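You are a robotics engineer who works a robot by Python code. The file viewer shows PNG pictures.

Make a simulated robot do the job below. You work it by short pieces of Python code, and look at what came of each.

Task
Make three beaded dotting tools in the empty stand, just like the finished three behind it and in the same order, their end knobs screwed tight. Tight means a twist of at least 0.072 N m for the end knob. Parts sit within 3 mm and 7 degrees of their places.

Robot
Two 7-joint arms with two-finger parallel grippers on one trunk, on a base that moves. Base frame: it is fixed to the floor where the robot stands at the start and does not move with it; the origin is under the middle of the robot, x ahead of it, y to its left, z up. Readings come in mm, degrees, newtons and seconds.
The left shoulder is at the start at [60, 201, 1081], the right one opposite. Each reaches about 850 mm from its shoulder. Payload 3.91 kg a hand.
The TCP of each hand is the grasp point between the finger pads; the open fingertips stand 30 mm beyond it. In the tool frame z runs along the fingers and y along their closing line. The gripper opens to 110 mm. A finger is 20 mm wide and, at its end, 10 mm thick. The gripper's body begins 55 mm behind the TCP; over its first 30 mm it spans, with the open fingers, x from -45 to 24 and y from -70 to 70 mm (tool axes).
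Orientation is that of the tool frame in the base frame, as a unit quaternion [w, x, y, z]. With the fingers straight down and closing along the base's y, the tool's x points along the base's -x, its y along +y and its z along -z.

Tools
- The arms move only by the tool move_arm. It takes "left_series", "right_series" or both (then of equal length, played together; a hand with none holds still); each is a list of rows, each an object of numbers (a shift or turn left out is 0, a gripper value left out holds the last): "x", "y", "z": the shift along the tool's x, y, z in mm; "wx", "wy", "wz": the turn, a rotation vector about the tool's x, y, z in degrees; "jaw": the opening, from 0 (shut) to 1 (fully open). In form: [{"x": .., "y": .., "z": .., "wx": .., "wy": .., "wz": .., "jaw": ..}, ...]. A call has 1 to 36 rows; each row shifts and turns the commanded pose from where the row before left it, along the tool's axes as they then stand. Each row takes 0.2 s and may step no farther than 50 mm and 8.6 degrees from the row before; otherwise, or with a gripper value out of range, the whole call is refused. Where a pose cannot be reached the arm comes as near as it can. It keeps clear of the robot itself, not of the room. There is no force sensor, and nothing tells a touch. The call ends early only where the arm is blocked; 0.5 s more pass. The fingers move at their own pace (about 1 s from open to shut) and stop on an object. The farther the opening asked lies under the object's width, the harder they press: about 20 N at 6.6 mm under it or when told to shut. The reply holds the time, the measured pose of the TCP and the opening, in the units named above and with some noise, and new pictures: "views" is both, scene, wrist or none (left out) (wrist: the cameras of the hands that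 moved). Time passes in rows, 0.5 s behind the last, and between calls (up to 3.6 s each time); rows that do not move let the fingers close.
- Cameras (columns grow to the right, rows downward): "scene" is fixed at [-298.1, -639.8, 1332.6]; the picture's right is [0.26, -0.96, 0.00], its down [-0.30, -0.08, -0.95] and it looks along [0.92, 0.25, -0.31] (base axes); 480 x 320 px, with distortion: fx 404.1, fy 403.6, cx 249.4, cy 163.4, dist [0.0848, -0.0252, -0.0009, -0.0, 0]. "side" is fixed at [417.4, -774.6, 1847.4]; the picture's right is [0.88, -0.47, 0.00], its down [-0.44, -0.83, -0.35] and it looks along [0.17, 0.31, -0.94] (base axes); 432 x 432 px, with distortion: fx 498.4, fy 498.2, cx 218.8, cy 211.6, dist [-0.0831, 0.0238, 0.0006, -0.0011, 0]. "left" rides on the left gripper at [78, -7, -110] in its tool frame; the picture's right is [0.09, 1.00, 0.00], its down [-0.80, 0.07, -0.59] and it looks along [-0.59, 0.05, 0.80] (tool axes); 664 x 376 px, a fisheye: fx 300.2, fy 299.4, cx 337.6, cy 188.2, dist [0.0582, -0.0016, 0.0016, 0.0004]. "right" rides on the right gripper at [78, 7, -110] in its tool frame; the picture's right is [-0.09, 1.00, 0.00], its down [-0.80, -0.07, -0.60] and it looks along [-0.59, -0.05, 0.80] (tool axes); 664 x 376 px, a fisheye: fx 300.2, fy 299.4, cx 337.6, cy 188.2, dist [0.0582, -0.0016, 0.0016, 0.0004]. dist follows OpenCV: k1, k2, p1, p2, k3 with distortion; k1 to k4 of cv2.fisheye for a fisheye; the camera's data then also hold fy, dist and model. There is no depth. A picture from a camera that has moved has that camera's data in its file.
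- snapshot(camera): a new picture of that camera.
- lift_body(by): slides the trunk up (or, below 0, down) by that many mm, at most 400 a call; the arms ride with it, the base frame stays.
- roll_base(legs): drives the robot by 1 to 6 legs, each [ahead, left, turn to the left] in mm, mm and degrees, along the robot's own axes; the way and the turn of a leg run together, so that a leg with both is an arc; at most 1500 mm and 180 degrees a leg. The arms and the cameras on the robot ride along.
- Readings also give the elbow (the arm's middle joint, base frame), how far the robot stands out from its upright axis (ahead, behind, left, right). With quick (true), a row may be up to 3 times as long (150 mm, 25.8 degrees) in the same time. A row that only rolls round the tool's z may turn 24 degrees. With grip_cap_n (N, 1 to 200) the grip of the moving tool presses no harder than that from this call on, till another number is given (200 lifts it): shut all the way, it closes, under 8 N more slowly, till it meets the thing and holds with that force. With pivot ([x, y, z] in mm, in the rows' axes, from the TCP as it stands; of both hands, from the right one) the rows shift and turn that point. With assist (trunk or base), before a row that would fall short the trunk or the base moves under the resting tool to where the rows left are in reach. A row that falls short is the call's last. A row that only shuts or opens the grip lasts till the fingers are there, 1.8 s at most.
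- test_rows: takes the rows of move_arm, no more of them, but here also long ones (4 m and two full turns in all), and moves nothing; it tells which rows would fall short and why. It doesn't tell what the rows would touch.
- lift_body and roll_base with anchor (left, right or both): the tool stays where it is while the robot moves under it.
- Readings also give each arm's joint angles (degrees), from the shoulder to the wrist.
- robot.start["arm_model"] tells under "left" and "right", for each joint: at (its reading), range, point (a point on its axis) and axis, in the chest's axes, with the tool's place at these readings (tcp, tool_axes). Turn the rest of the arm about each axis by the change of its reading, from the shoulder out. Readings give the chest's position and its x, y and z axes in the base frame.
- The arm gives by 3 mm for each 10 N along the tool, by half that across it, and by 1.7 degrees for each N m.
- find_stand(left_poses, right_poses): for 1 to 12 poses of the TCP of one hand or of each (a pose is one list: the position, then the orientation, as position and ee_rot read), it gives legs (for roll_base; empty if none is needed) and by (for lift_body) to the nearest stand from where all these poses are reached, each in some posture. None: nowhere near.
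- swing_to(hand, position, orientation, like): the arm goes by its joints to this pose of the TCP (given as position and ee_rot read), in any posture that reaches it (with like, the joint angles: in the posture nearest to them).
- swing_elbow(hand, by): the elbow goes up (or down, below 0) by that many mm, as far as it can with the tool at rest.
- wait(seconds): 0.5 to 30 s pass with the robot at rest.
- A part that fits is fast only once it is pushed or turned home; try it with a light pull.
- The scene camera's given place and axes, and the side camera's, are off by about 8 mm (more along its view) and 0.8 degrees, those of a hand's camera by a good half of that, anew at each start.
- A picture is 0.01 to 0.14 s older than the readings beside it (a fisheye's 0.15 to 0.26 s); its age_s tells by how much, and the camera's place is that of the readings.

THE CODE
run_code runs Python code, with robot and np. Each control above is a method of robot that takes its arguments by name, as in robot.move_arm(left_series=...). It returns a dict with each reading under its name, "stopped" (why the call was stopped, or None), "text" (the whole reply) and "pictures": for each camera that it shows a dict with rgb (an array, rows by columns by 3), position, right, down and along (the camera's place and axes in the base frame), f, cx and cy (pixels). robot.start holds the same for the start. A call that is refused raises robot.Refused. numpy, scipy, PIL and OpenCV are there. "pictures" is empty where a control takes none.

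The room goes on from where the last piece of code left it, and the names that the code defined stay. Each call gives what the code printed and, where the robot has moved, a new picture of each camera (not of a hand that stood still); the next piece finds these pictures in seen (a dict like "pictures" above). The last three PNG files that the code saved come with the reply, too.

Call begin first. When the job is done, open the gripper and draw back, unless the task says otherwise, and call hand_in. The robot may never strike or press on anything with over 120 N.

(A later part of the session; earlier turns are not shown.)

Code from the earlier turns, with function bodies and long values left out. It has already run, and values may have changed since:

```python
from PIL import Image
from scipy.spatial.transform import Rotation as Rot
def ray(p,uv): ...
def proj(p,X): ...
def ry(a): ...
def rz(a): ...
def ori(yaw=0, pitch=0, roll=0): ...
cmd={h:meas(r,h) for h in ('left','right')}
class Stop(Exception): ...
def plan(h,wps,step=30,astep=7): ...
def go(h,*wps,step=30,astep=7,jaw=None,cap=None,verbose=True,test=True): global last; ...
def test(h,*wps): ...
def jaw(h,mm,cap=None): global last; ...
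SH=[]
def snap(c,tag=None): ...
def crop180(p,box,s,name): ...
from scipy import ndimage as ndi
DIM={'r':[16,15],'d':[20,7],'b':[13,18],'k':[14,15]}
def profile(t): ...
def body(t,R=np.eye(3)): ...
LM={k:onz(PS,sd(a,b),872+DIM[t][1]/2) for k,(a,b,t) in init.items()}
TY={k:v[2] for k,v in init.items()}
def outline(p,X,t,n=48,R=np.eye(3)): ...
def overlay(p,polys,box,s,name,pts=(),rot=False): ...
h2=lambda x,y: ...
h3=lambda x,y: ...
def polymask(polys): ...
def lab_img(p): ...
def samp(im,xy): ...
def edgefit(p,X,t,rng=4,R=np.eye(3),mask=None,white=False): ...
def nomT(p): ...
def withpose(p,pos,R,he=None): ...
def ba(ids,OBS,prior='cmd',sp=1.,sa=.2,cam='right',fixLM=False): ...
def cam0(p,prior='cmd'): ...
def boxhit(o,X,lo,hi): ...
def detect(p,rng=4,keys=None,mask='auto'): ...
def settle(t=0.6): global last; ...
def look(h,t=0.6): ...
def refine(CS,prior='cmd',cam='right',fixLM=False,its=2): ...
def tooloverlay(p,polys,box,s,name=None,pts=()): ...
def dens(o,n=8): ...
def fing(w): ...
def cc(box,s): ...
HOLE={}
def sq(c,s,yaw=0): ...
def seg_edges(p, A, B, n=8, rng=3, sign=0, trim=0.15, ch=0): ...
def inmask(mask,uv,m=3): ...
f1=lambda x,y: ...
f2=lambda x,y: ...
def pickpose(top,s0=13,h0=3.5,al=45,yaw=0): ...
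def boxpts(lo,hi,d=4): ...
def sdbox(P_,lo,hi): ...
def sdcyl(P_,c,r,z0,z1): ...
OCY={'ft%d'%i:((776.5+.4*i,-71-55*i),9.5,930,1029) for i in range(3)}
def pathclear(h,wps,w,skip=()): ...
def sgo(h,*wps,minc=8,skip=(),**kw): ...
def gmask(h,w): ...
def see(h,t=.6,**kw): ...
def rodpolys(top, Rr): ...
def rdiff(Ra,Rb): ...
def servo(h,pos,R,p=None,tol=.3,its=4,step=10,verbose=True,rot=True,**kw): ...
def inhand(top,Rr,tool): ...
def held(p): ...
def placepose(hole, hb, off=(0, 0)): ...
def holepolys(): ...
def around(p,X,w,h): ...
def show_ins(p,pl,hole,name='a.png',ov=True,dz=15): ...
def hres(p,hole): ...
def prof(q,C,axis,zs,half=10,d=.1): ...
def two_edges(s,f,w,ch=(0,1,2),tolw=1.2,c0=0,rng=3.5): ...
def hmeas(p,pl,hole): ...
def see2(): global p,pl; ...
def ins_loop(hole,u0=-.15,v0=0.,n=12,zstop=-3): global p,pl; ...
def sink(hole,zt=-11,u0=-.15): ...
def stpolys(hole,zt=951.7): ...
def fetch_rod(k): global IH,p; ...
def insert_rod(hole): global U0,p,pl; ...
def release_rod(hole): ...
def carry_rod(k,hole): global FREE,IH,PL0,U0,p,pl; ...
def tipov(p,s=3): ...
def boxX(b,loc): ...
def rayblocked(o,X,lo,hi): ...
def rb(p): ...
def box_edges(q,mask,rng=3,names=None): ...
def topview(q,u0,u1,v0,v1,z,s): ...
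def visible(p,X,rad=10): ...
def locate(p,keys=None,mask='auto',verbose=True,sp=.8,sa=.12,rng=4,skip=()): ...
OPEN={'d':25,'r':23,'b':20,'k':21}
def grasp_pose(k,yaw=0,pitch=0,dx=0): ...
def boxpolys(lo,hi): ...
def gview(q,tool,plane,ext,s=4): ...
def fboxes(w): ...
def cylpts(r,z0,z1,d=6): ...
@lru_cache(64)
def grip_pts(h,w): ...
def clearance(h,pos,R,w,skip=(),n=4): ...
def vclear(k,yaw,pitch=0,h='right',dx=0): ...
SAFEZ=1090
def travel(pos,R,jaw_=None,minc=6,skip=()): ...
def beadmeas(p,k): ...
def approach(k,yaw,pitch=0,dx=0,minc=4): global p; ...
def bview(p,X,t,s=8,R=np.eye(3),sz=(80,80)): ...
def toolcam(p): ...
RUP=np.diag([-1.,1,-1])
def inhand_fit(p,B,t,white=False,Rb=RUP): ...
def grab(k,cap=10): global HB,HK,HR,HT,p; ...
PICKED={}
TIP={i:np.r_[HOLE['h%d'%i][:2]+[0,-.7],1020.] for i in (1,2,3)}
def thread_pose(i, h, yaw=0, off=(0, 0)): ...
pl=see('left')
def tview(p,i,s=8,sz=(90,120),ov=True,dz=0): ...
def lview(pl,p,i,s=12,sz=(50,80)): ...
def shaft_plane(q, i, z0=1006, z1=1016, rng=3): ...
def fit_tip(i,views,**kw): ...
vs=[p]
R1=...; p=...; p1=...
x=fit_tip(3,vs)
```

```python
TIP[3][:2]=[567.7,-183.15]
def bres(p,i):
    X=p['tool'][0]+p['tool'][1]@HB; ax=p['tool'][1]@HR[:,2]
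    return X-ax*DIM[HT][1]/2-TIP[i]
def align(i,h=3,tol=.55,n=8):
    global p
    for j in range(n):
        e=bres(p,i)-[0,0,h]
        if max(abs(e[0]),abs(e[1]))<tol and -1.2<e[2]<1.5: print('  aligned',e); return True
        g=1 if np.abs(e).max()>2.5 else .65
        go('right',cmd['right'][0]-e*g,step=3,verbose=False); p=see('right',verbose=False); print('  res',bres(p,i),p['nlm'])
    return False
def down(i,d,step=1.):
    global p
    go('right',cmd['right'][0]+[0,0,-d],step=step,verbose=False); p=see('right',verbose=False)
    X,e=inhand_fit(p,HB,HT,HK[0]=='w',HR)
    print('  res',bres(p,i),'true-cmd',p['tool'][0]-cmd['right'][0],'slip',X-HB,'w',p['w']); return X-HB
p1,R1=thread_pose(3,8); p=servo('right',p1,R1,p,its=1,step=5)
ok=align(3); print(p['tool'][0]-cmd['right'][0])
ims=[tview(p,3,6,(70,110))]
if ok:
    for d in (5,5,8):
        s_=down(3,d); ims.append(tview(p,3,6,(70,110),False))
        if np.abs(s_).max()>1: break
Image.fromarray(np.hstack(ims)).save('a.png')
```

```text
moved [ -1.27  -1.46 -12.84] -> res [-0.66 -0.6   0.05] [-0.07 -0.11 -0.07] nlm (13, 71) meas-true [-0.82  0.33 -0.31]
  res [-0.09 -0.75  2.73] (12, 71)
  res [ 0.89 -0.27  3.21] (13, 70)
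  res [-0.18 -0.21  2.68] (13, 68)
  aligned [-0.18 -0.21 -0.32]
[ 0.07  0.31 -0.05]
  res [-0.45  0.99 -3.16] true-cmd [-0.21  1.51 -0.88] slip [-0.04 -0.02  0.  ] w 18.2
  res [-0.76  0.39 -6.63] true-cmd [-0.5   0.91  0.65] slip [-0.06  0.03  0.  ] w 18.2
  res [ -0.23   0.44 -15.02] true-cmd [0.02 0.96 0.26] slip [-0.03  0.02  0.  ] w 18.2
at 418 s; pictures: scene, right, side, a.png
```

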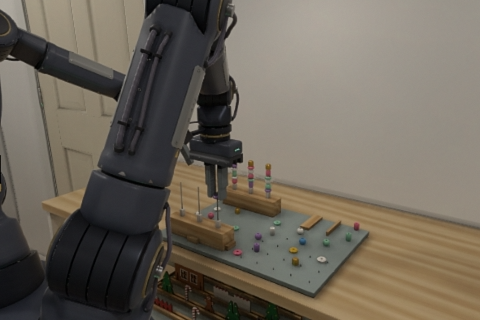

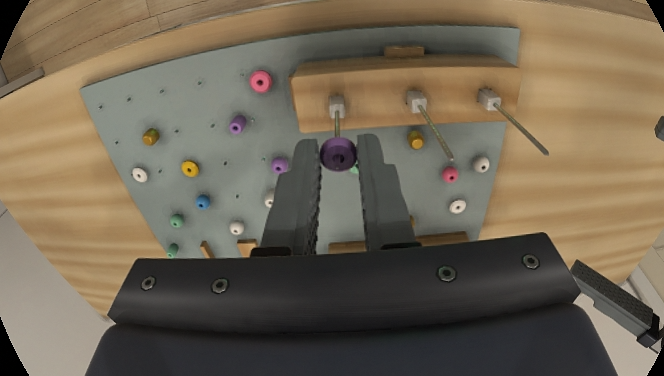

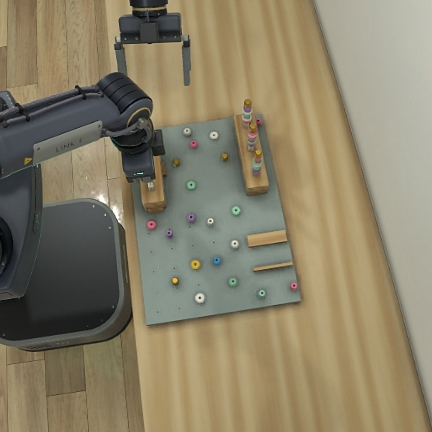

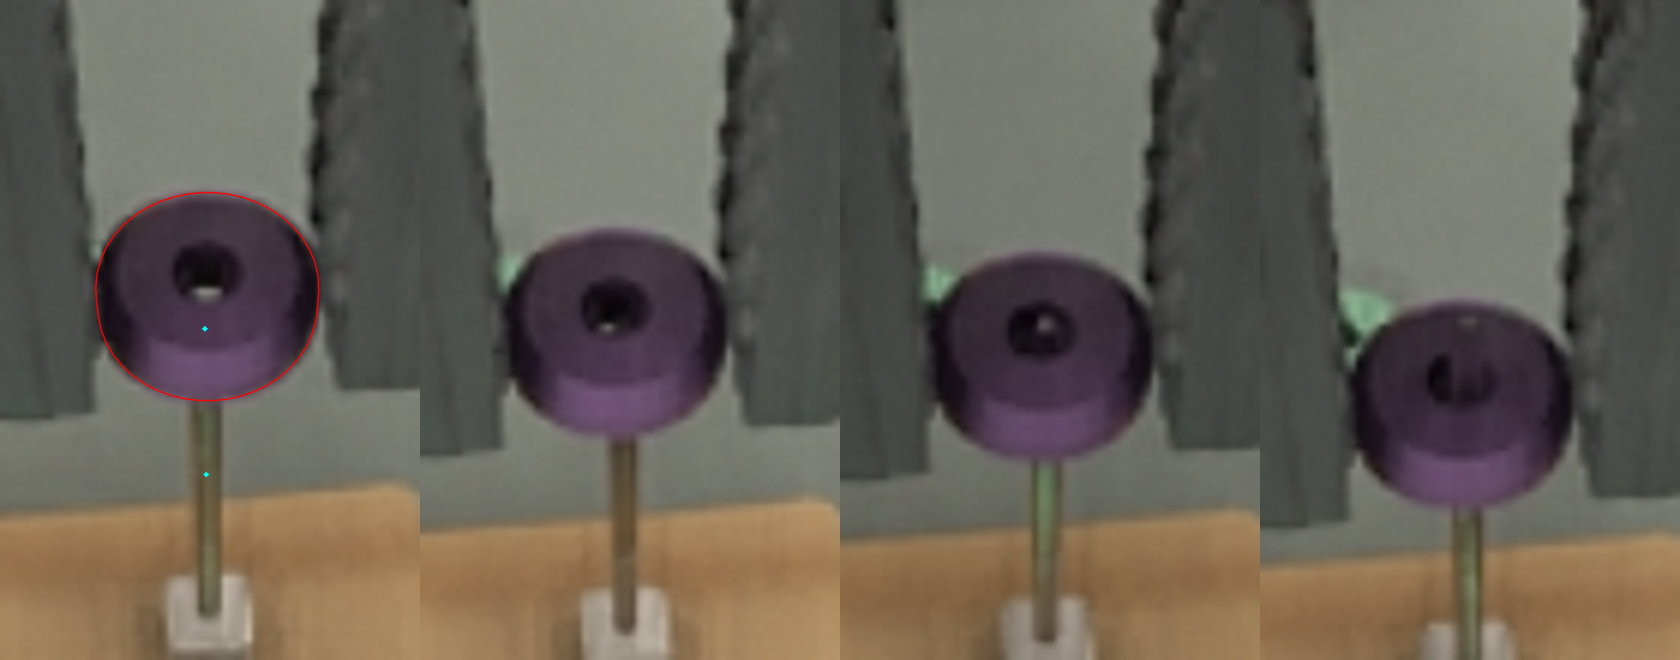

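```python
STACK={1:951.7,2:951.7,3:951.7}
def slide_release(i,gap=3):
    global p
    zt=STACK[i]+gap-TIP[i][2]
    for j in range(6):
        e=bres(p,i)
        if e[2]<zt+1.2: break
        dz=min(20,e[2]-zt); lat=np.where(np.abs(e[:2])>.5,-e[:2]*.6,0)
        go('right',cmd['right'][0]+[lat[0],lat[1],-dz],step=4,verbose=False); p=see('right',verbose=False)
        X,ee=inhand_fit(p,HB,HT,HK[0]=='w',HR); print('  res',bres(p,i),'slip',X-HB,p['nlm'])
        if np.abs(X-HB).max()>1.5: raise Stop('slip')
    im1=tview(p,i,5,(80,140),False,dz=-20 if zt<-30 else 0)
    print('open',jaw('right',OPEN[HT]+3))
    STACK[i]+=DIM[HT][1]; OCY['rs%d'%i]=(TIP[i][:2].copy(),9.6,950,STACK[i])
    c=cmd['right'][0]; go('right',[c[0],c[1],1078],step=12,verbose=False); p=see('right',verbose=False)
    im2=overlay(p,[outline(p,np.r_[TIP[i][:2],STACK[i]-DIM[HT][1]/2],HT)[0]],around(p,TIP[i]-[0,0,25],80,100),7,None,[proj(p,TIP[i])],rot=True)
    Image.fromarray(np.hstack([im1,im2])).save('b.png')
slide_release(3)
sgo('left',([560,120,1080],ori(-90,35)),([520,230,1080],ori(-90,35)),verbose=False);
```

```text
res [ -0.96   0.49 -36.24] slip [-0.12  0.11  0.  ] (10, 53)
  res [  0.72  -0.48 -56.24] slip [-0.06  0.03  0.  ] (7, 47)
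  res [  0.3    0.72 -65.  ] slip [-0.12 -0.03  0.  ] (7, 46)
open 28.1
at 431 s; pictures: scene, right, left, side, b.png
```

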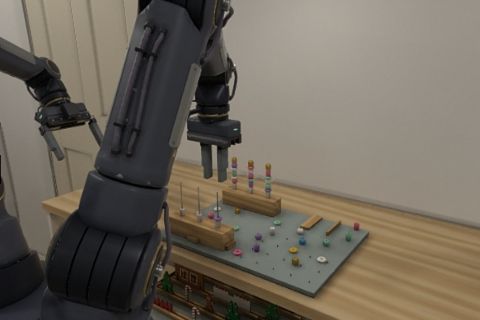

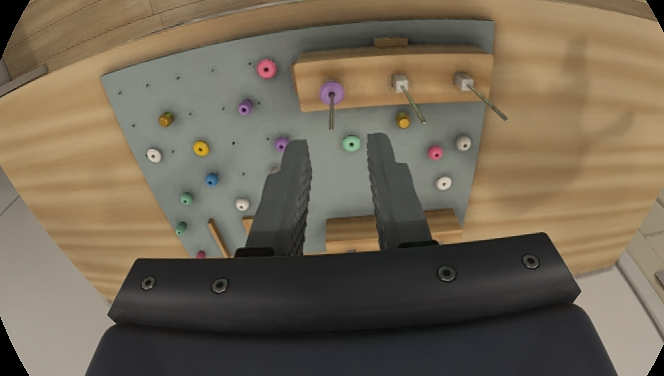

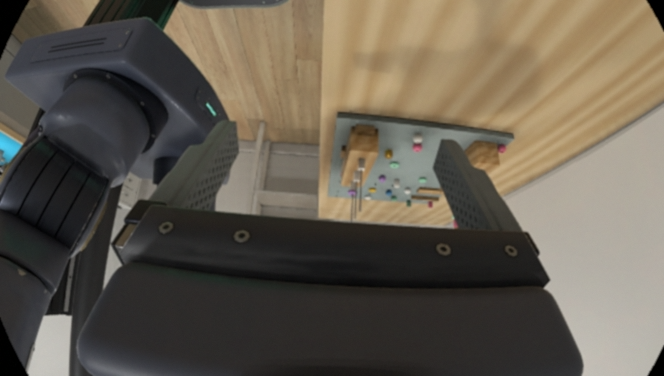

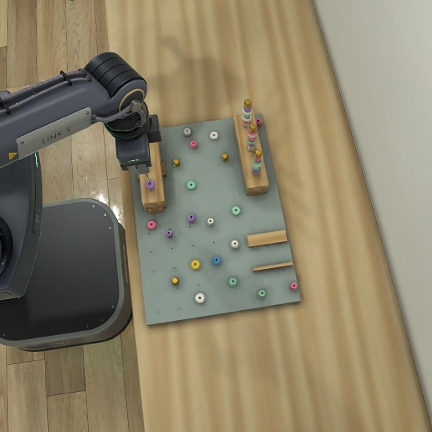

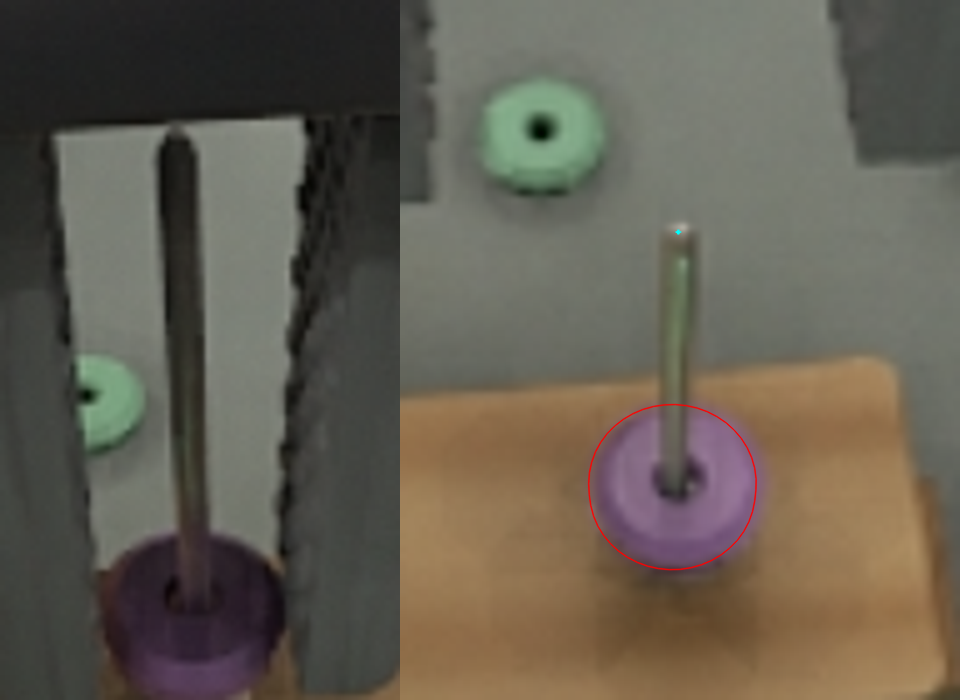

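```python
def hover(i,yaw=0):
    global p
    h={'d':21,'r':14,'b':14,'k':16}[HT]
    p1,R1=thread_pose(i,h,yaw); travel(p1,R1); p=see('right'); p=servo('right',p1,R1,p,its=1)
    X,e=inhand_fit(p,HB,HT,HK[0]=='w',HR); print('slip',X-HB)
    z0=max(1006,STACK[i]+5); ax,b,off,scr=shaft_plane(p,i,z0=min(z0,1014),z1=1017); print('shaft off %.2f score %.1f'%(off,scr))
    if scr>4 and abs(off)<2.6: TIP[i][:2]+=ax[:2]*off
    Image.fromarray(np.hstack([tview(p,i,8,(70,100)),tview(p,i,8,(70,100),False)])).save('c.png')
p=approach('gr',0); grab('gr'); hover(3)
```

```text
loc 243 5 26 d [ 1.44 -0.08  0.12 -0.07  0.    0.09] rms 0.22
bead re-measured [-0.11 -0.1   0.  ] rms 0.14 grow 0.07
  moved [  0.56  -3.11 -23.22] -> res [ 1.34 -0.54 -0.14] [-0.11 -0.1  -0.01] nlm (4, 23) meas-true [-0.53  2.08 -0.06]
  moved [ -1.34   0.54 -12.26] -> res [ 0.6  -0.1  -0.76] [-0.1  -0.1   0.02] nlm (4, 22) meas-true [-0.72 -0.81  0.96]
  res(tool) [-0.36  0.2  -0.34] (4, 21)
loc 247 4 22 d [-0.4   0.36 -1.37 -0.01 -0.03  0.01] rms 0.28
width 15.2
expected in hand [ 0.36 -0.13 24.58]
in hand [ 0.27  0.01 24.58] rms 0.25 grow -0.09 w 15.2
loc 249 13 70 d [ 0.81 -0.06 -0.29 -0.    0.06 -0.03] rms 0.11
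  moved [-1.32 -2.48 -0.04] -> res [-0.19 -0.22  0.06] [-0.21 -0.03 -0.02] nlm (13, 71) meas-true [0.13 1.07 0.07]
slip [-0.09 -0.18  0.  ]
shaft off -0.20 score 20.6
at 451 s; pictures: scene, right, side, a.png, c.png
```

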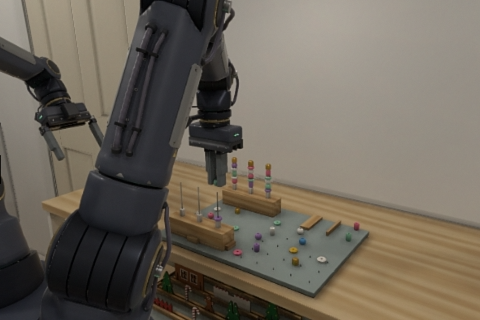

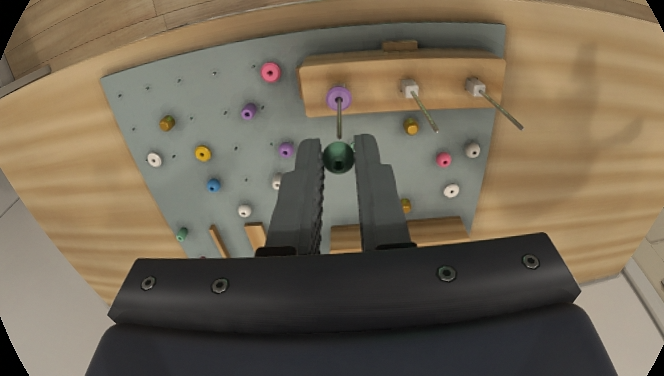

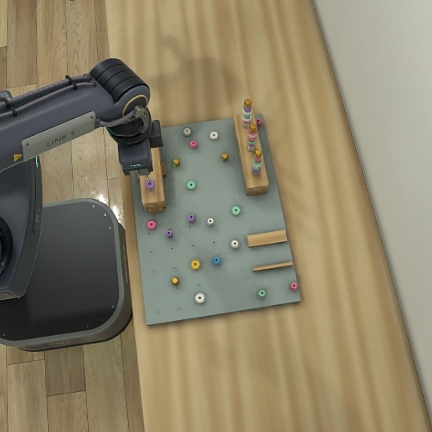

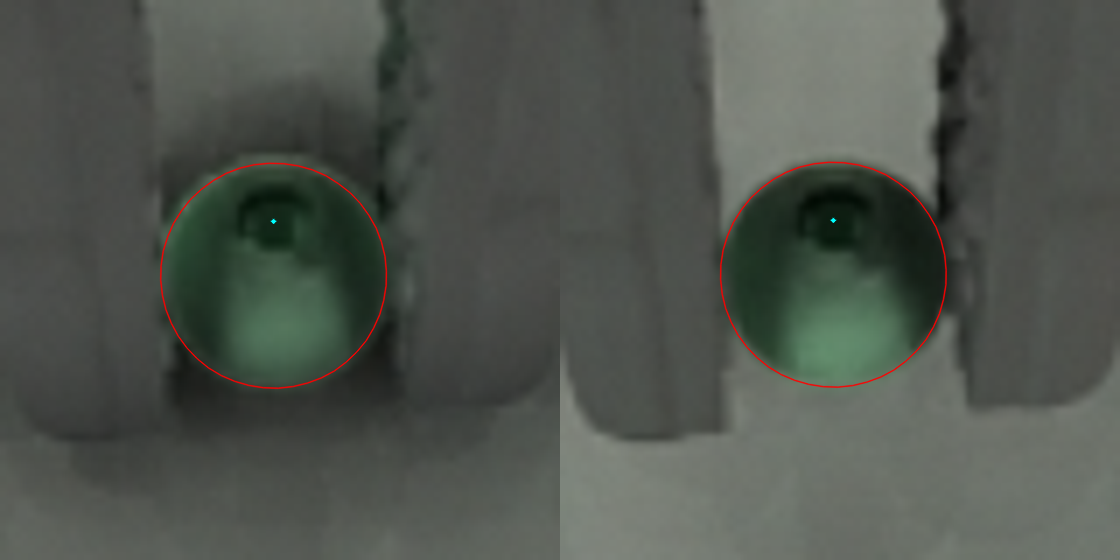

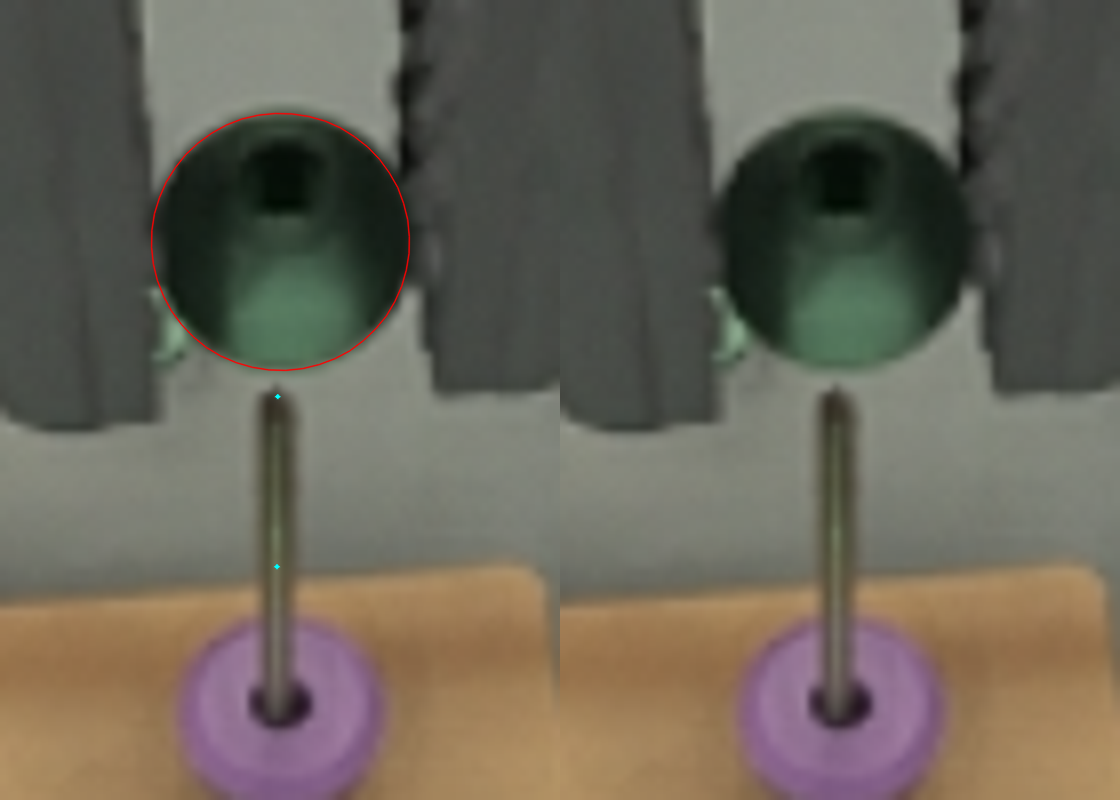

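```python
def thread(i,release=True):
    global p
    p1,R1=thread_pose(i,8,YAW); p=servo('right',p1,R1,p,its=1,step=5,rot=False,verbose=False)
    assert align(i,tol=.6)
    zt=STACK[i]+2-TIP[i][2]; s0=(p['tool'][0]-cmd['right'][0])[2]
    for d in (5,4,7):
        d=min(d,bres(p,i)[2]-zt)
        if d<1: break
        s_=down(i,d,1.3)
        if np.abs(s_).max()>1 or (p['tool'][0]-cmd['right'][0])[2]-s0>2.5:
            Image.fromarray(tview(p,i,8,(70,100))).save('b.png'); raise Stop('blocked?')
    if release: slide_release(i,2.5)
YAW=0
thread(3)
p=approach('wr2',0); grab('wr2'); hover(3)
```

```text
res [0.65 0.07 2.52] (13, 67)
  res [ 0.14 -0.29  2.08] (13, 68)
  aligned [ 0.14 -0.29 -0.92]
  res [-0.77  0.71 -2.06] true-cmd [0.26 3.   0.12] slip [-0.11 -0.21 -0.  ] w 15.0
  res [-0.87 -0.   -6.02] true-cmd [0.18 2.29 0.16] slip [-0.11 -0.19  0.  ] w 15.0
  res [ -1.04   0.18 -12.64] true-cmd [0.02 2.47 0.53] slip [-0.03 -0.17  0.  ] w 15.0
  res [ -0.29  -0.43 -33.69] slip [-0.03 -0.23  0.  ] (9, 53)
  res [  0.57   0.16 -52.08] slip [ 0.11 -0.19  0.  ] (7, 48)
  res [ -1.06   0.06 -59.47] slip [ 0.11 -0.14  0.  ] (6, 47)
open 26.1
loc 261 5 36 d [ 0.34  0.89  0.2  -0.03  0.04  0.12] rms 0.2
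bead re-measured [-0.17  0.01  0.  ] rms 0.13 grow 0.24
  moved [  0.4   -0.94 -21.7 ] -> res [ 0.    0.08 -1.02] [-0.15 -0.09  0.01] nlm (4, 27) meas-true [-0.99  0.96 -0.68]
  moved [ -0.    -0.08 -11.38] -> res [0.43 0.36 0.89] [-0.11 -0.08  0.04] nlm (5, 23) meas-true [-2.13 -0.01 -0.09]
  res(tool) [-0.16 -0.39  0.12] (5, 20)
loc 265 5 19 d [ 1.59 -0.52  0.45  0.07 -0.01  0.04] rms 0.26
width 15.6
expected in hand [ 0.47  0.45 23.49]
in hand [ 0.07 -0.07 23.49] rms 1.28 grow 1.76 w 15.5
loc 267 12 70 d [ 0.68  0.54 -0.01  0.02  0.01 -0.01] rms 0.09
  moved [-2.49 -3.15  1.3 ] -> res [-0.76 -0.15  0.21] [-0.08  0.02  0.  ] nlm (12, 72) meas-true [ 0.25 -0.29  0.4 ]
slip [-1.3   0.06  0.  ]
shaft off -0.05 score 21.6
at 488 s; pictures: scene, side, b.png, a.png, c.png
```

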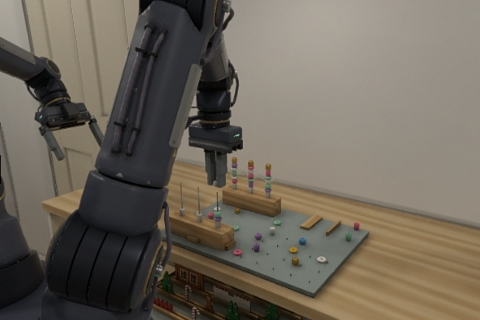

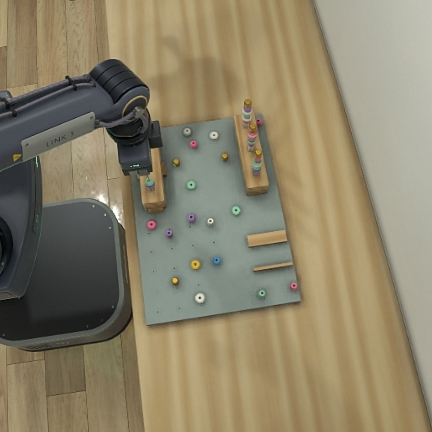

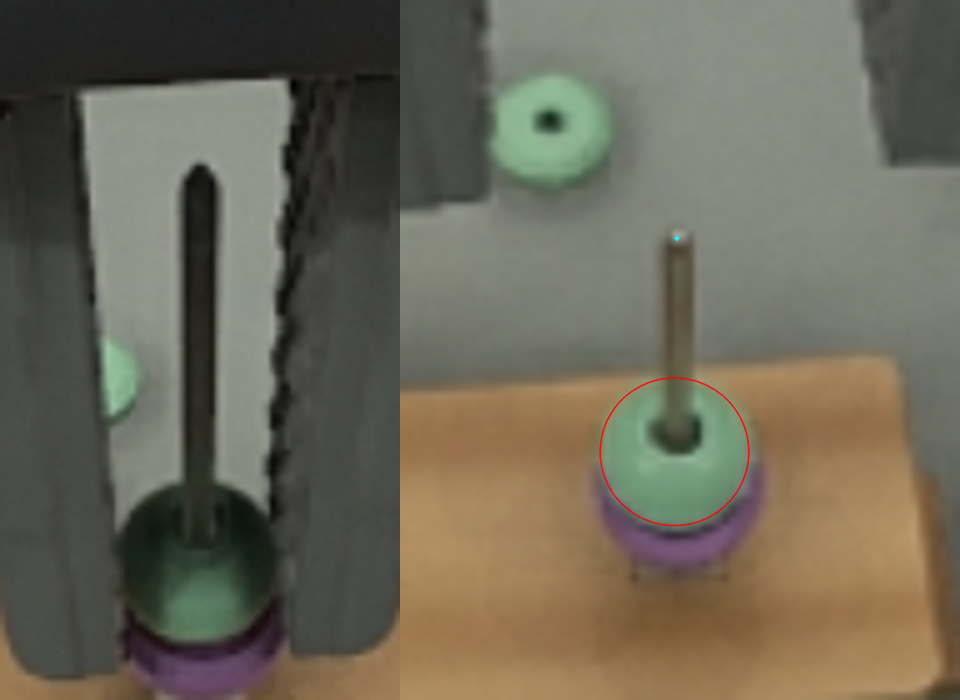

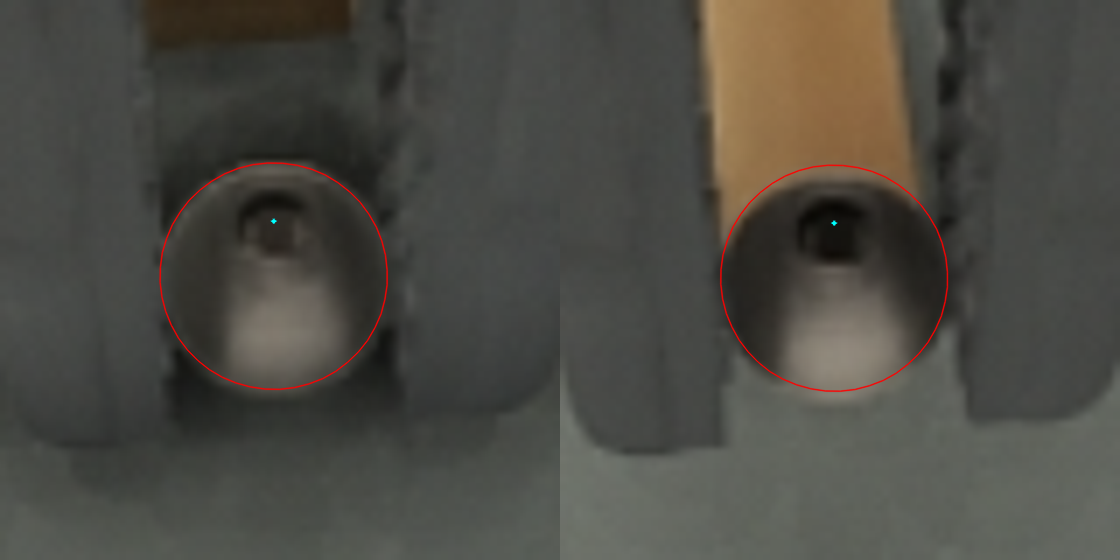

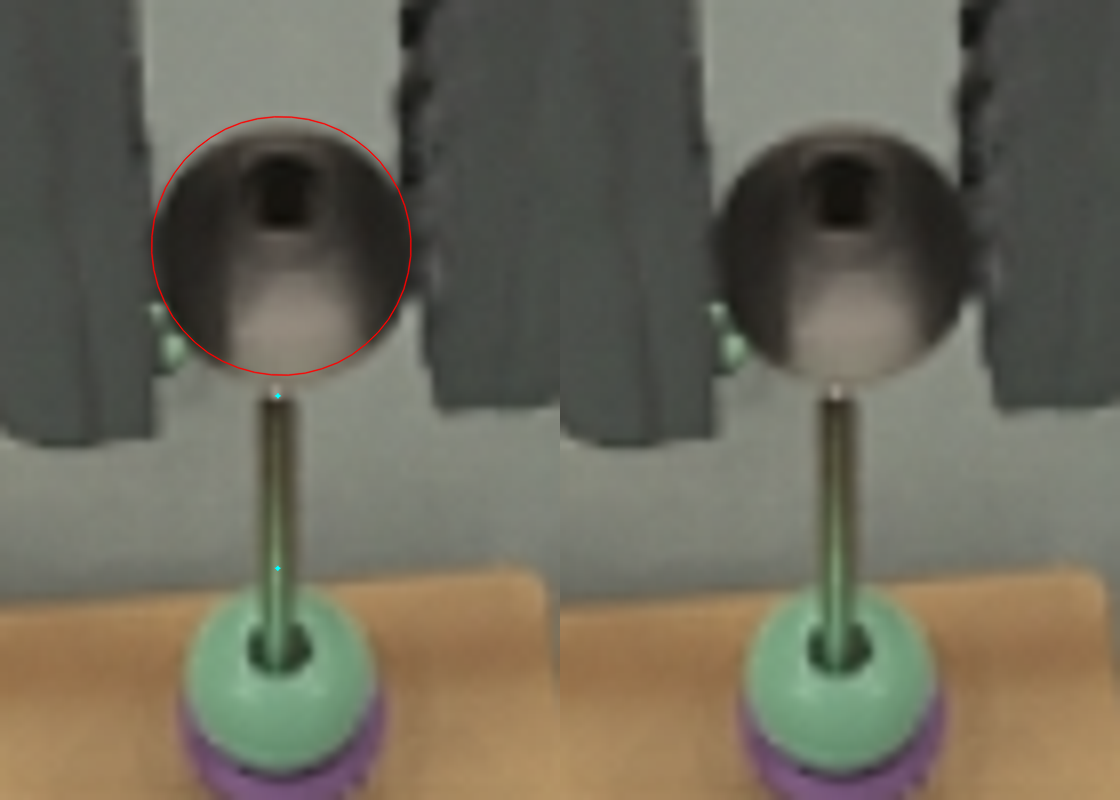

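```python
def magfit(q,X,t,R,rng=3):
    o,nr=outline(q,X,t,n=64,R=R); im=lab_img(q); c=proj(q,X); off=np.zeros(2)
    for it in range(3):
        rg=rng if it==0 else 1.75; s=np.arange(-rg-1,rg+1.01,.25)
        v=samp(im,(o+off)[:,None,:]+s[None,:,None]*nr[:,None,:])*[1,1.5,1.5]
        g=np.linalg.norm(ndi.gaussian_filter1d(v,2.5,axis=1,order=1,mode='nearest'),axis=2)[:,4:-4]*4; ss=s[4:-4]; n=len(g)
        j0=g.argmax(1); j=np.clip(j0,1,len(ss)-2); a,w,cc=[g[np.arange(n),j+k] for k in (-1,0,1)]
        dd=ss[j]+.25*np.clip(.5*(a-cc)/np.minimum(a-2*w+cc,-1e-6),-1,1)
        A=np.c_[nr,np.ones(n)]; ww=np.clip(w/6,0,1.)*(j==j0)+1e-3; x=np.zeros(3)
        for k in range(8):
            rs=dd-A@x; w2=np.sqrt(ww/(1+(rs/(.4 if k>2 else 1.5))**2)); x=np.linalg.lstsq(np.vstack([A*w2[:,None],[0,0,3]]),np.r_[dd*w2,0],rcond=None)[0]
        off+=x[:2]
    return dict(uv=c+off,off=off,grow=x[2],rms=float(np.median(np.abs(dd-A@x))))
def inhand_fit(p,B,t,white=False,Rb=RUP):
    q=toolcam(p); e=magfit(q,B,t,Rb)
    d=ray(q,e['uv']); X=q['position']+d*(B[2]-q['position'][2])/d[2]
    return X,e
for i_,B,t in ((249,[0.27,0,24.58],'r'),(250,[0.27,0,24.58],'r'),(226,[.63,-.2,26.75],'d'),(266,[.3,0,24.45],'r'),(267,[.3,0,24.45],'r'),(268,[.3,0,24.45],'r')):
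    X,e=inhand_fit(SH[i_],np.array(B),t); print(i_,X,e['rms'],e['grow'])
ZC={'r':899.8,'d':896.4,'b':901.9,'k':900.6}
HB=inhand_fit(p,np.array([.3,0,24.5]),'r')[0]
Image.fromarray(bview(toolcam(p),HB,'r',8,HR)).save('a.png')
def grab(k,cap=10):
    global p,HB,HT,HK,HR
    t=TY[k]
    w=jaw('right',0,cap=cap); p=see('right',skip=(k,),verbose=False); print('width',w)
    HR=p['tool'][1].T@rz(0)
    B=p['tool'][1].T@(np.r_[LM[k][:2],ZC[t]]-p['tool'][0]); print('expected in hand',B); B[1]=0
    im1=bview(toolcam(p),B,t,6,HR,(70,70))
    assert DIM[t][0]-2<w<DIM[t][0]+1.2
    go('right',cmd['right'][0]+[0,0,10],step=2.5,verbose=False); go('right',cmd['right'][0]+[0,0,25],step=12,verbose=False)
    PICKED[k]=LM.pop(k)
    p=see('right',verbose=False); X,e=inhand_fit(p,B,t,k[0]=='w',HR); print('in hand',X,'rms %.2f grow %.2f'%(e['rms'],e['grow']),'w',p['w'])
    HB,HT,HK=X,t,k
    Image.fromarray(np.hstack([im1,bview(toolcam(p),X,t,6,HR,(70,70))])).save('a.png')
```

```text
249 [ 0.27 -0.2  24.58] 0.1431511232428969 0.08681748886672207
250 [ 0.27 -0.2  24.58] 0.1465897207556665 0.09445516840085322
226 [ 0.69 -0.18 26.75] 0.14263777812593065 0.09694829499898693
266 [ 0.37 -0.14 24.45] 0.2404595631769696 0.026773882450292944
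267 [ 0.32 -0.18 24.45] 0.19218177922349994 0.13098757791239085
268 [ 0.31 -0.19 24.45] 0.16029804314430895 0.11808308385526974
at 488 s; pictures: a.png
```

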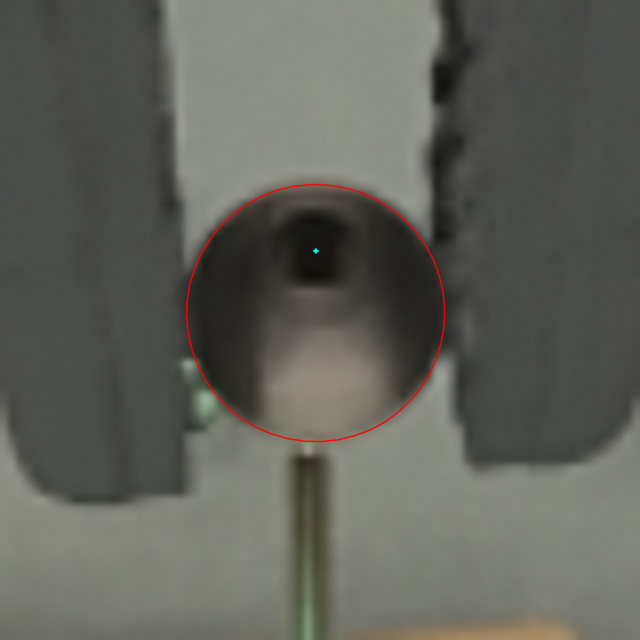

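```python
thread(3)
p=approach('gd2',48); grab('gd2'); hover(3)
```

```text
res [-0.41 -0.22  3.49] (12, 68)
  aligned [-0.41 -0.22  0.49]
  res [-1.17 -0.31 -0.17] true-cmd [0.1  2.07 1.06] slip [-0.02 -0.03  0.  ] w 15.5
  res [-0.55 -0.8  -4.77] true-cmd [0.73 1.58 0.46] slip [ 0.   -0.02  0.  ] w 15.5
  res [ -0.6   -0.37 -11.38] true-cmd [0.67 1.99 0.85] slip [-0.02 -0.03  0.  ] w 15.5
  res [  0.21  -0.01 -31.61] slip [-0.01 -0.02  0.  ] (8, 54)
  res [ -1.42  -0.74 -44.79] slip [ 0.02 -0.01  0.  ] (7, 48)
open 26.4
loc 277 5 16 d [ 0.25 -0.1   0.49  0.01  0.   -0.03] rms 0.21
bead re-measured [ 0.07 -0.05  0.  ] rms 0.18 grow 0.08
  moved [ -0.37  -2.24 -26.39] -> res [ 0.38 -0.67  3.37] [-0.08  0.08  0.14] nlm (3, 16) meas-true [ 0.57 -0.83  0.83]
  moved [-0.38  0.67 -8.37] -> res [-0.56  0.05  0.49] [0.02 0.1  0.17] nlm (4, 17) meas-true [ 0.3  -1.45  1.31]
  res(tool) [-0.76  0.38  1.1 ] (3, 17)
  res(tool) [-0.68 -0.66  0.83] (3, 15)
  res(tool) [ 0.1   0.42 -0.6 ] (4, 17)
  res(tool) [-0.21  0.34  0.37] (3, 17)
width 17.8
expected in hand [ 0.33 -0.12 27.06]
in hand [ 0.19 -0.02 27.06] rms 0.31 grow 0.04 w 17.8
loc 286 12 73 d [ 0.17 -1.55 -0.9   0.04 -0.07 -0.09] rms 0.09
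  moved [-2.52 -1.94  0.75] -> res [-0.88 -0.3  -0.36] [-0.09  0.19 -0.06] nlm (11, 72) meas-true [ 0.21 -0.58 -0.99]
slip [ 0.   -0.18  0.  ]
shaft off 0.10 score 16.5
at 525 s; pictures: scene, right, side, b.png, a.png, c.png
```

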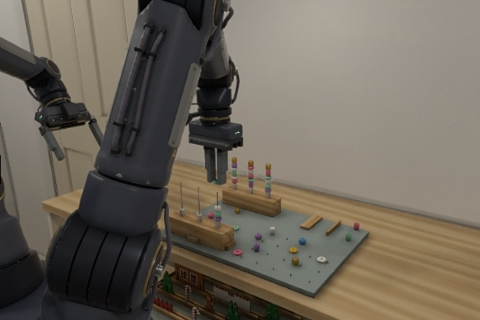

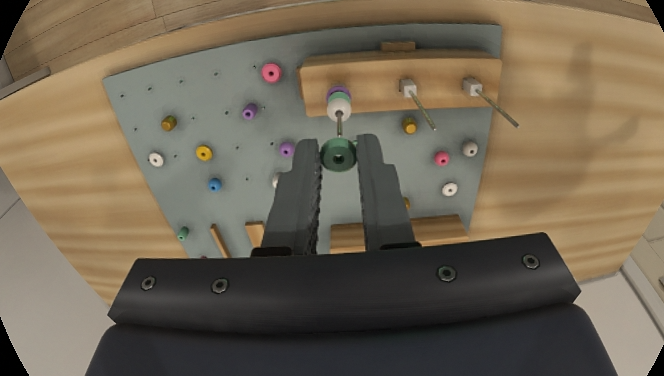

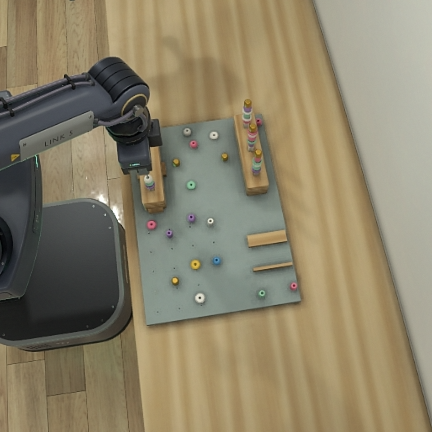

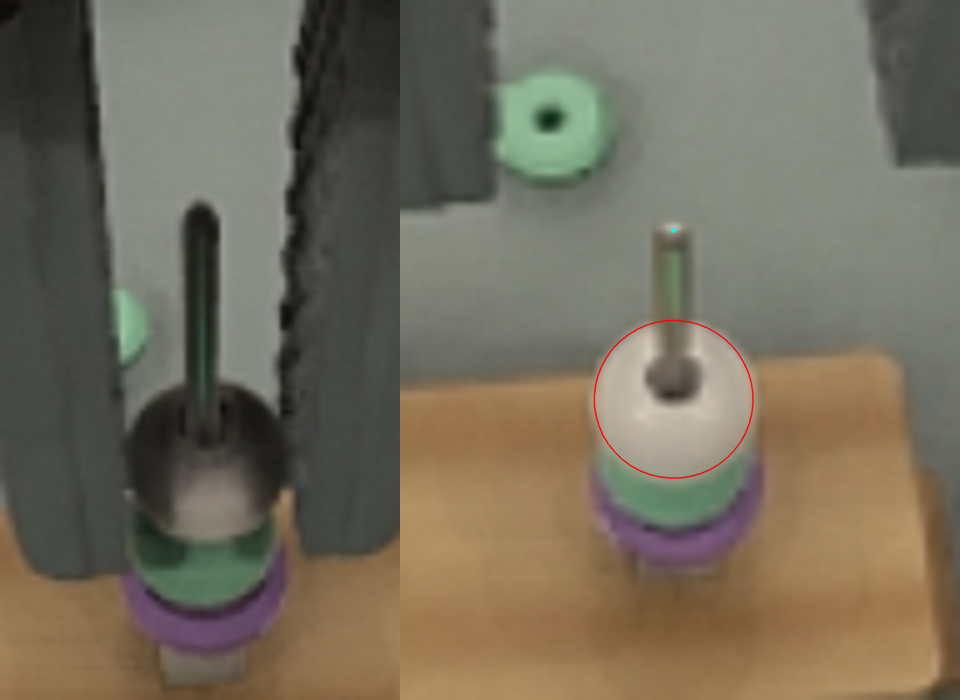

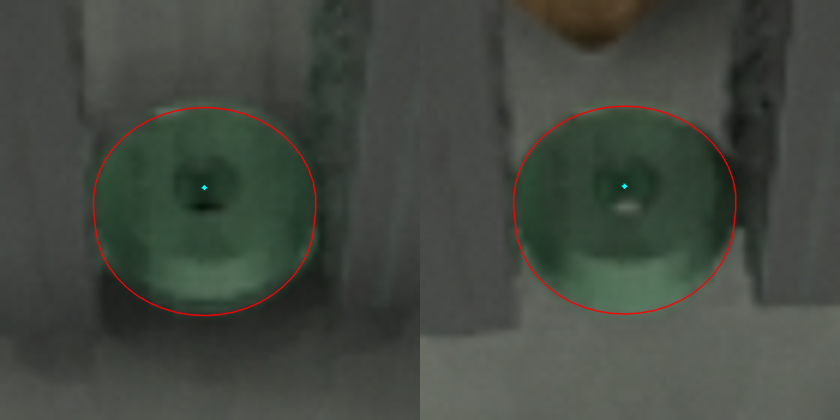

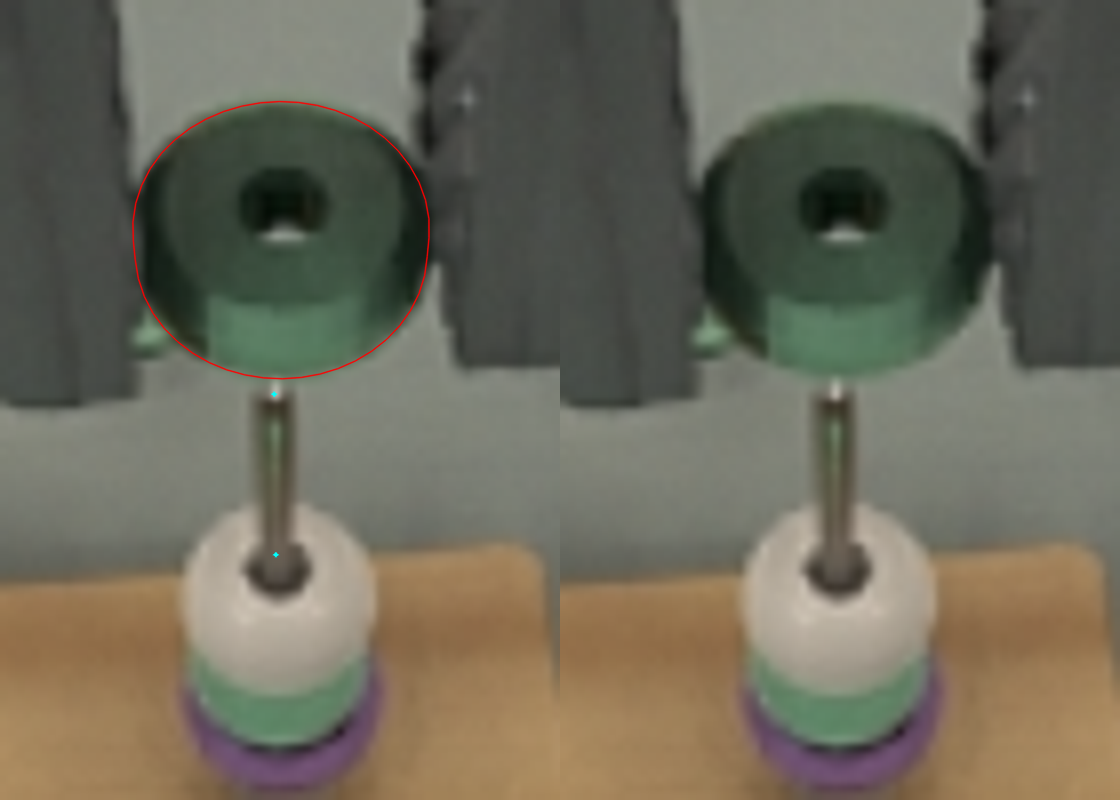

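```python
thread(3)
def travel(pos,R,jaw_=None,minc=6,skip=(),via=None):
    c,Rc=cmd['right']; wps=[]
    if c[0]>790 and c[1]<-300 and c[2]<1000: wps+=[[c[0],c[1],990],[760,c[1],SAFEZ]]; c=np.array(wps[-1])
    elif c[2]<SAFEZ-1: wps.append([c[0],c[1],SAFEZ])
    a=np.degrees(np.linalg.norm(Rot.from_matrix(Rc.T@R).as_rotvec())); top=np.array([pos[0],pos[1],max(SAFEZ,pos[2])])
    far=pos[0]>790 and pos[1]<-300
    if far: top[0]=760
    if a>120: wps.append(((top+[c[0],c[1],SAFEZ])/2,ori(0)))
    wps.append((top,R))
    sgo('right',*wps,step=35,astep=8,verbose=False,minc=2 if cmd['right'][0][2]<1000 else minc,skip=skip)
    if jaw_ is not None: jaw('right',jaw_)
    if pos[2]<top[2]: sgo('right',*([([pos[0],pos[1],990],R)] if far else []),(pos,R),step=25,verbose=False,minc=minc,skip=skip)
p=approach('pb',75); grab('pb'); hover(3)
```

```text
res [-0.08  0.42  2.71] (11, 68)
  aligned [-0.08  0.42 -0.29]
  res [-0.29  0.71 -2.01] true-cmd [0.98 2.74 0.55] slip [ 0.03 -0.18  0.  ] w 17.8
  res [-0.46  0.89 -6.17] true-cmd [0.82 2.9  0.39] slip [ 0.05 -0.17  0.  ] w 17.8
  res [ -0.4    0.19 -13.4 ] true-cmd [0.89 2.22 0.16] slip [ 0.07 -0.17  0.  ] w 17.8
  res [ -1.17  -0.38 -29.75] slip [ 0.09 -0.22  0.  ] (8, 53)
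open 27.8
loc 295 7 19 d [ 0.73 -0.8  -0.1   0.01  0.02  0.01] rms 0.16
bead re-measured [-0.14  0.09  0.  ] rms 0.18 grow -0.01
  moved [ -0.17  -0.77 -20.2 ] -> res [ 0.25  2.05 -1.34] [-0.1  -0.18  0.02] nlm (7, 7) meas-true [-0.17 -0.78  1.24]
  moved [ -0.25  -2.05 -14.66] -> res [ 1.12  0.05 -0.27] [-0.06 -0.14  0.04] nlm (6, 11) meas-true [-0.27  0.22  0.27]
  res(tool) [ 0.01 -0.24  0.42] (6, 7)
width 11.9
expected in hand [-0.7   0.59 24.42]
in hand [-0.39  0.03 24.42] rms 0.31 grow 0.04 w 11.9
loc 301 11 69 d [ 0.73 -0.72 -0.22 -0.11 -0.02  0.09] rms 0.07
  moved [ 0.16 -2.04 -1.36] -> res [ 1.21  0.59 -1.35] [-0.21  0.04 -0.12] nlm (12, 69) meas-true [-0.18  0.94  0.63]
slip [-0.03 -0.3   0.  ]
shaft off -0.10 score 22.2
at 561 s; pictures: scene, right, side, b.png, a.png, c.png
```

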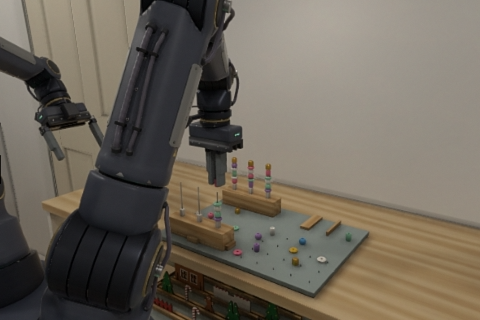

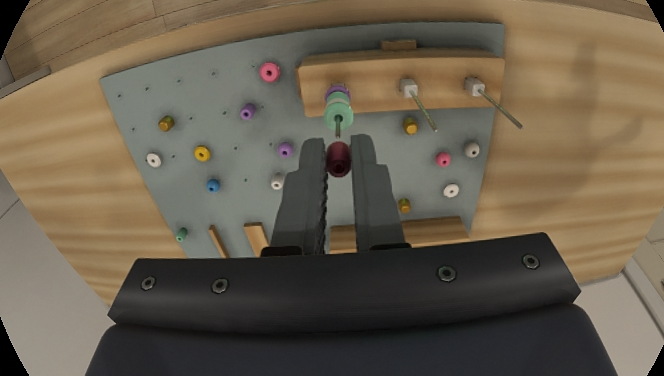

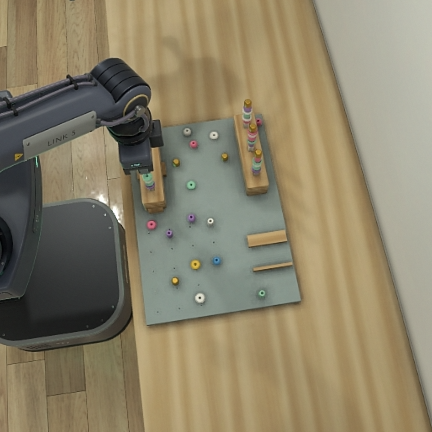

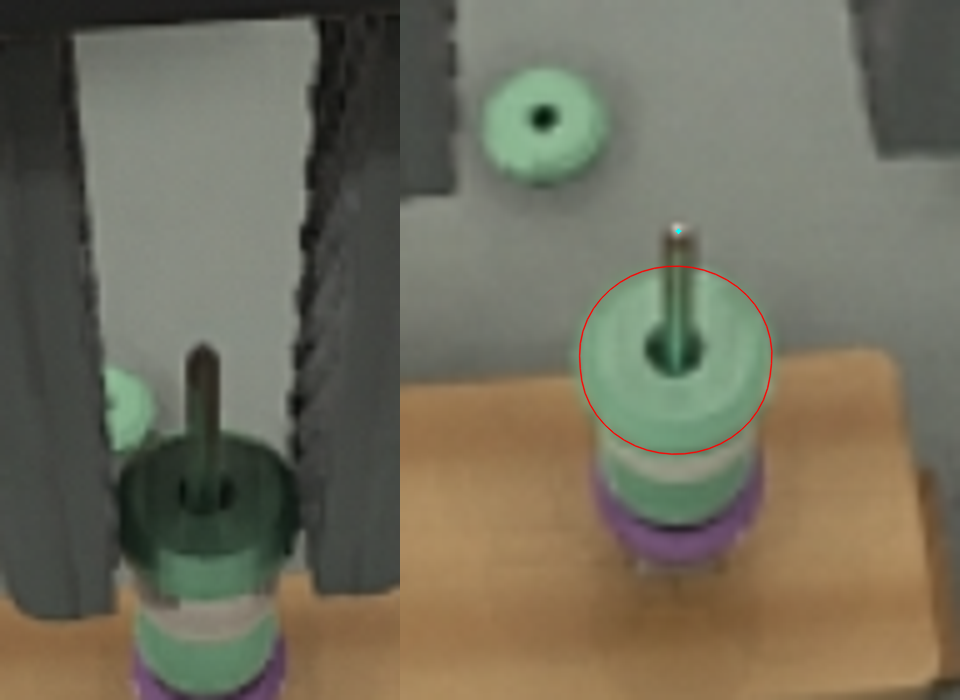

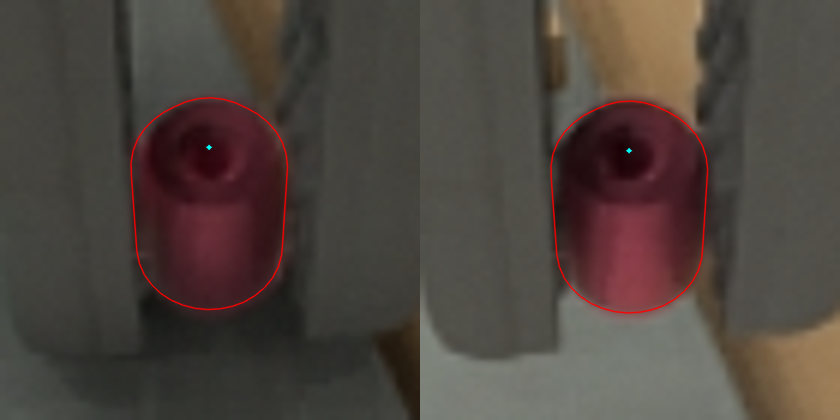

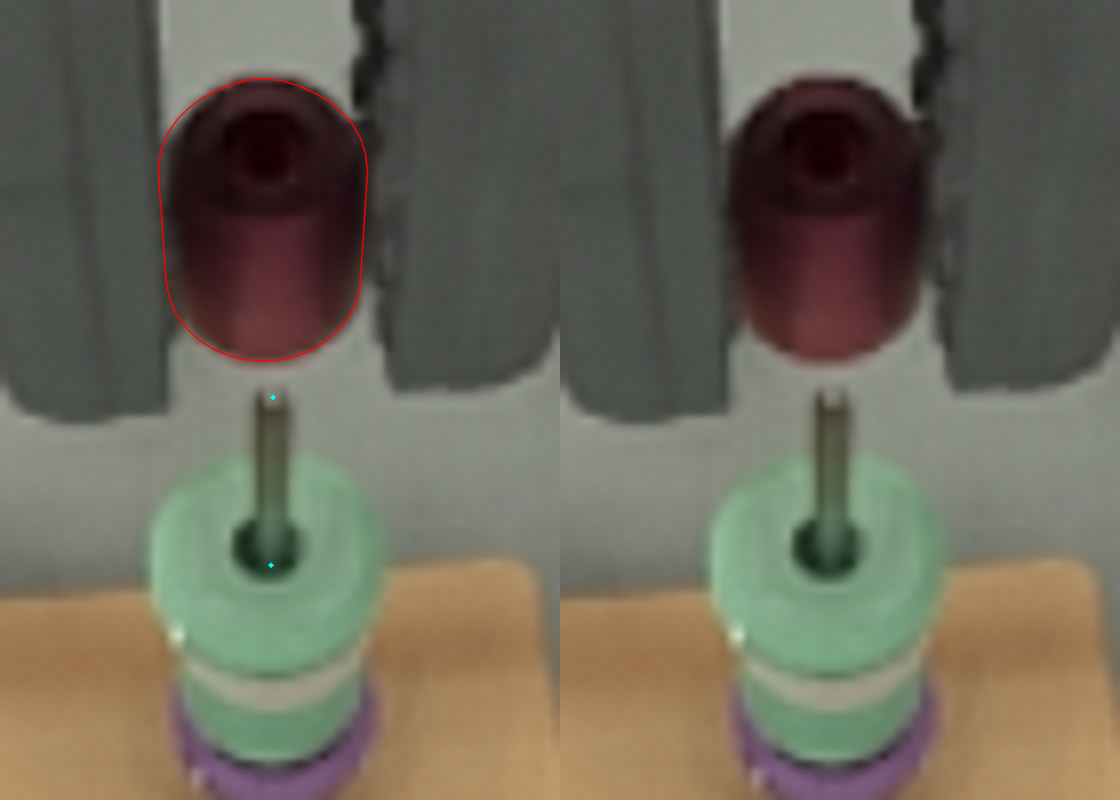

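```python
HB[1]=-.18
thread(3)
p=approach('pr1',-75); grab('pr1'); HB[1]=-.18; hover(1)
```

```text
res [-0.36  0.18  3.1 ] (12, 66)
  aligned [-0.36  0.18  0.1 ]
  res [-0.92  0.23 -1.88] true-cmd [0.34 2.88 0.06] slip [0.01 0.01 0.  ] w 11.9
  res [-1.6  -0.1  -5.81] true-cmd [-0.32  2.52  0.13] slip [-0.   -0.07 -0.  ] w 11.9
  res [ -1.21  -0.17 -12.27] true-cmd [0.07 2.46 0.67] slip [-0.02 -0.1   0.  ] w 11.9
  res [  0.52  -0.24 -23.34] slip [ 0.16 -0.08  0.  ] (9, 55)
open 22.8
loc 310 2 25 d [-0.47 -1.2  -0.62 -0.04 -0.05  0.02] rms 0.56
bead re-measured [ 0.07 -0.1   0.  ] rms 0.11 grow 0.05
  moved [  0.55  -2.01 -20.18] -> res [ 0.96 -0.21  0.9 ] [ 0.09 -0.15  0.21] nlm (1, 24) meas-true [0.72 0.01 0.4 ]
  moved [ -0.96   0.21 -13.3 ] -> res [-0.6  -0.47  0.54] [ 0.11 -0.14  0.2 ] nlm (1, 22) meas-true [ 1.16  0.73 -1.04]
  res(tool) [-0.23  0.28  0.15] (1, 22)
width 14.9
expected in hand [ 0.23 -0.7  24.53]
in hand [-0.42 -0.15 24.53] rms 0.09 grow 0.02 w 14.9
loc 316 8 65 d [-1.1   0.19  0.18 -0.04 -0.01 -0.05] rms 0.1
  moved [ 1.16 -2.79  0.95] -> res [ 0.19 -0.43  0.58] [-0.18  0.09  0.1 ] nlm (7, 64) meas-true [0.04 0.47 0.59]
slip [ 0.02 -0.02  0.  ]
shaft off 0.55 score 9.6
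at 594 s; pictures: scene, right, side, b.png, a.png, c.png
```

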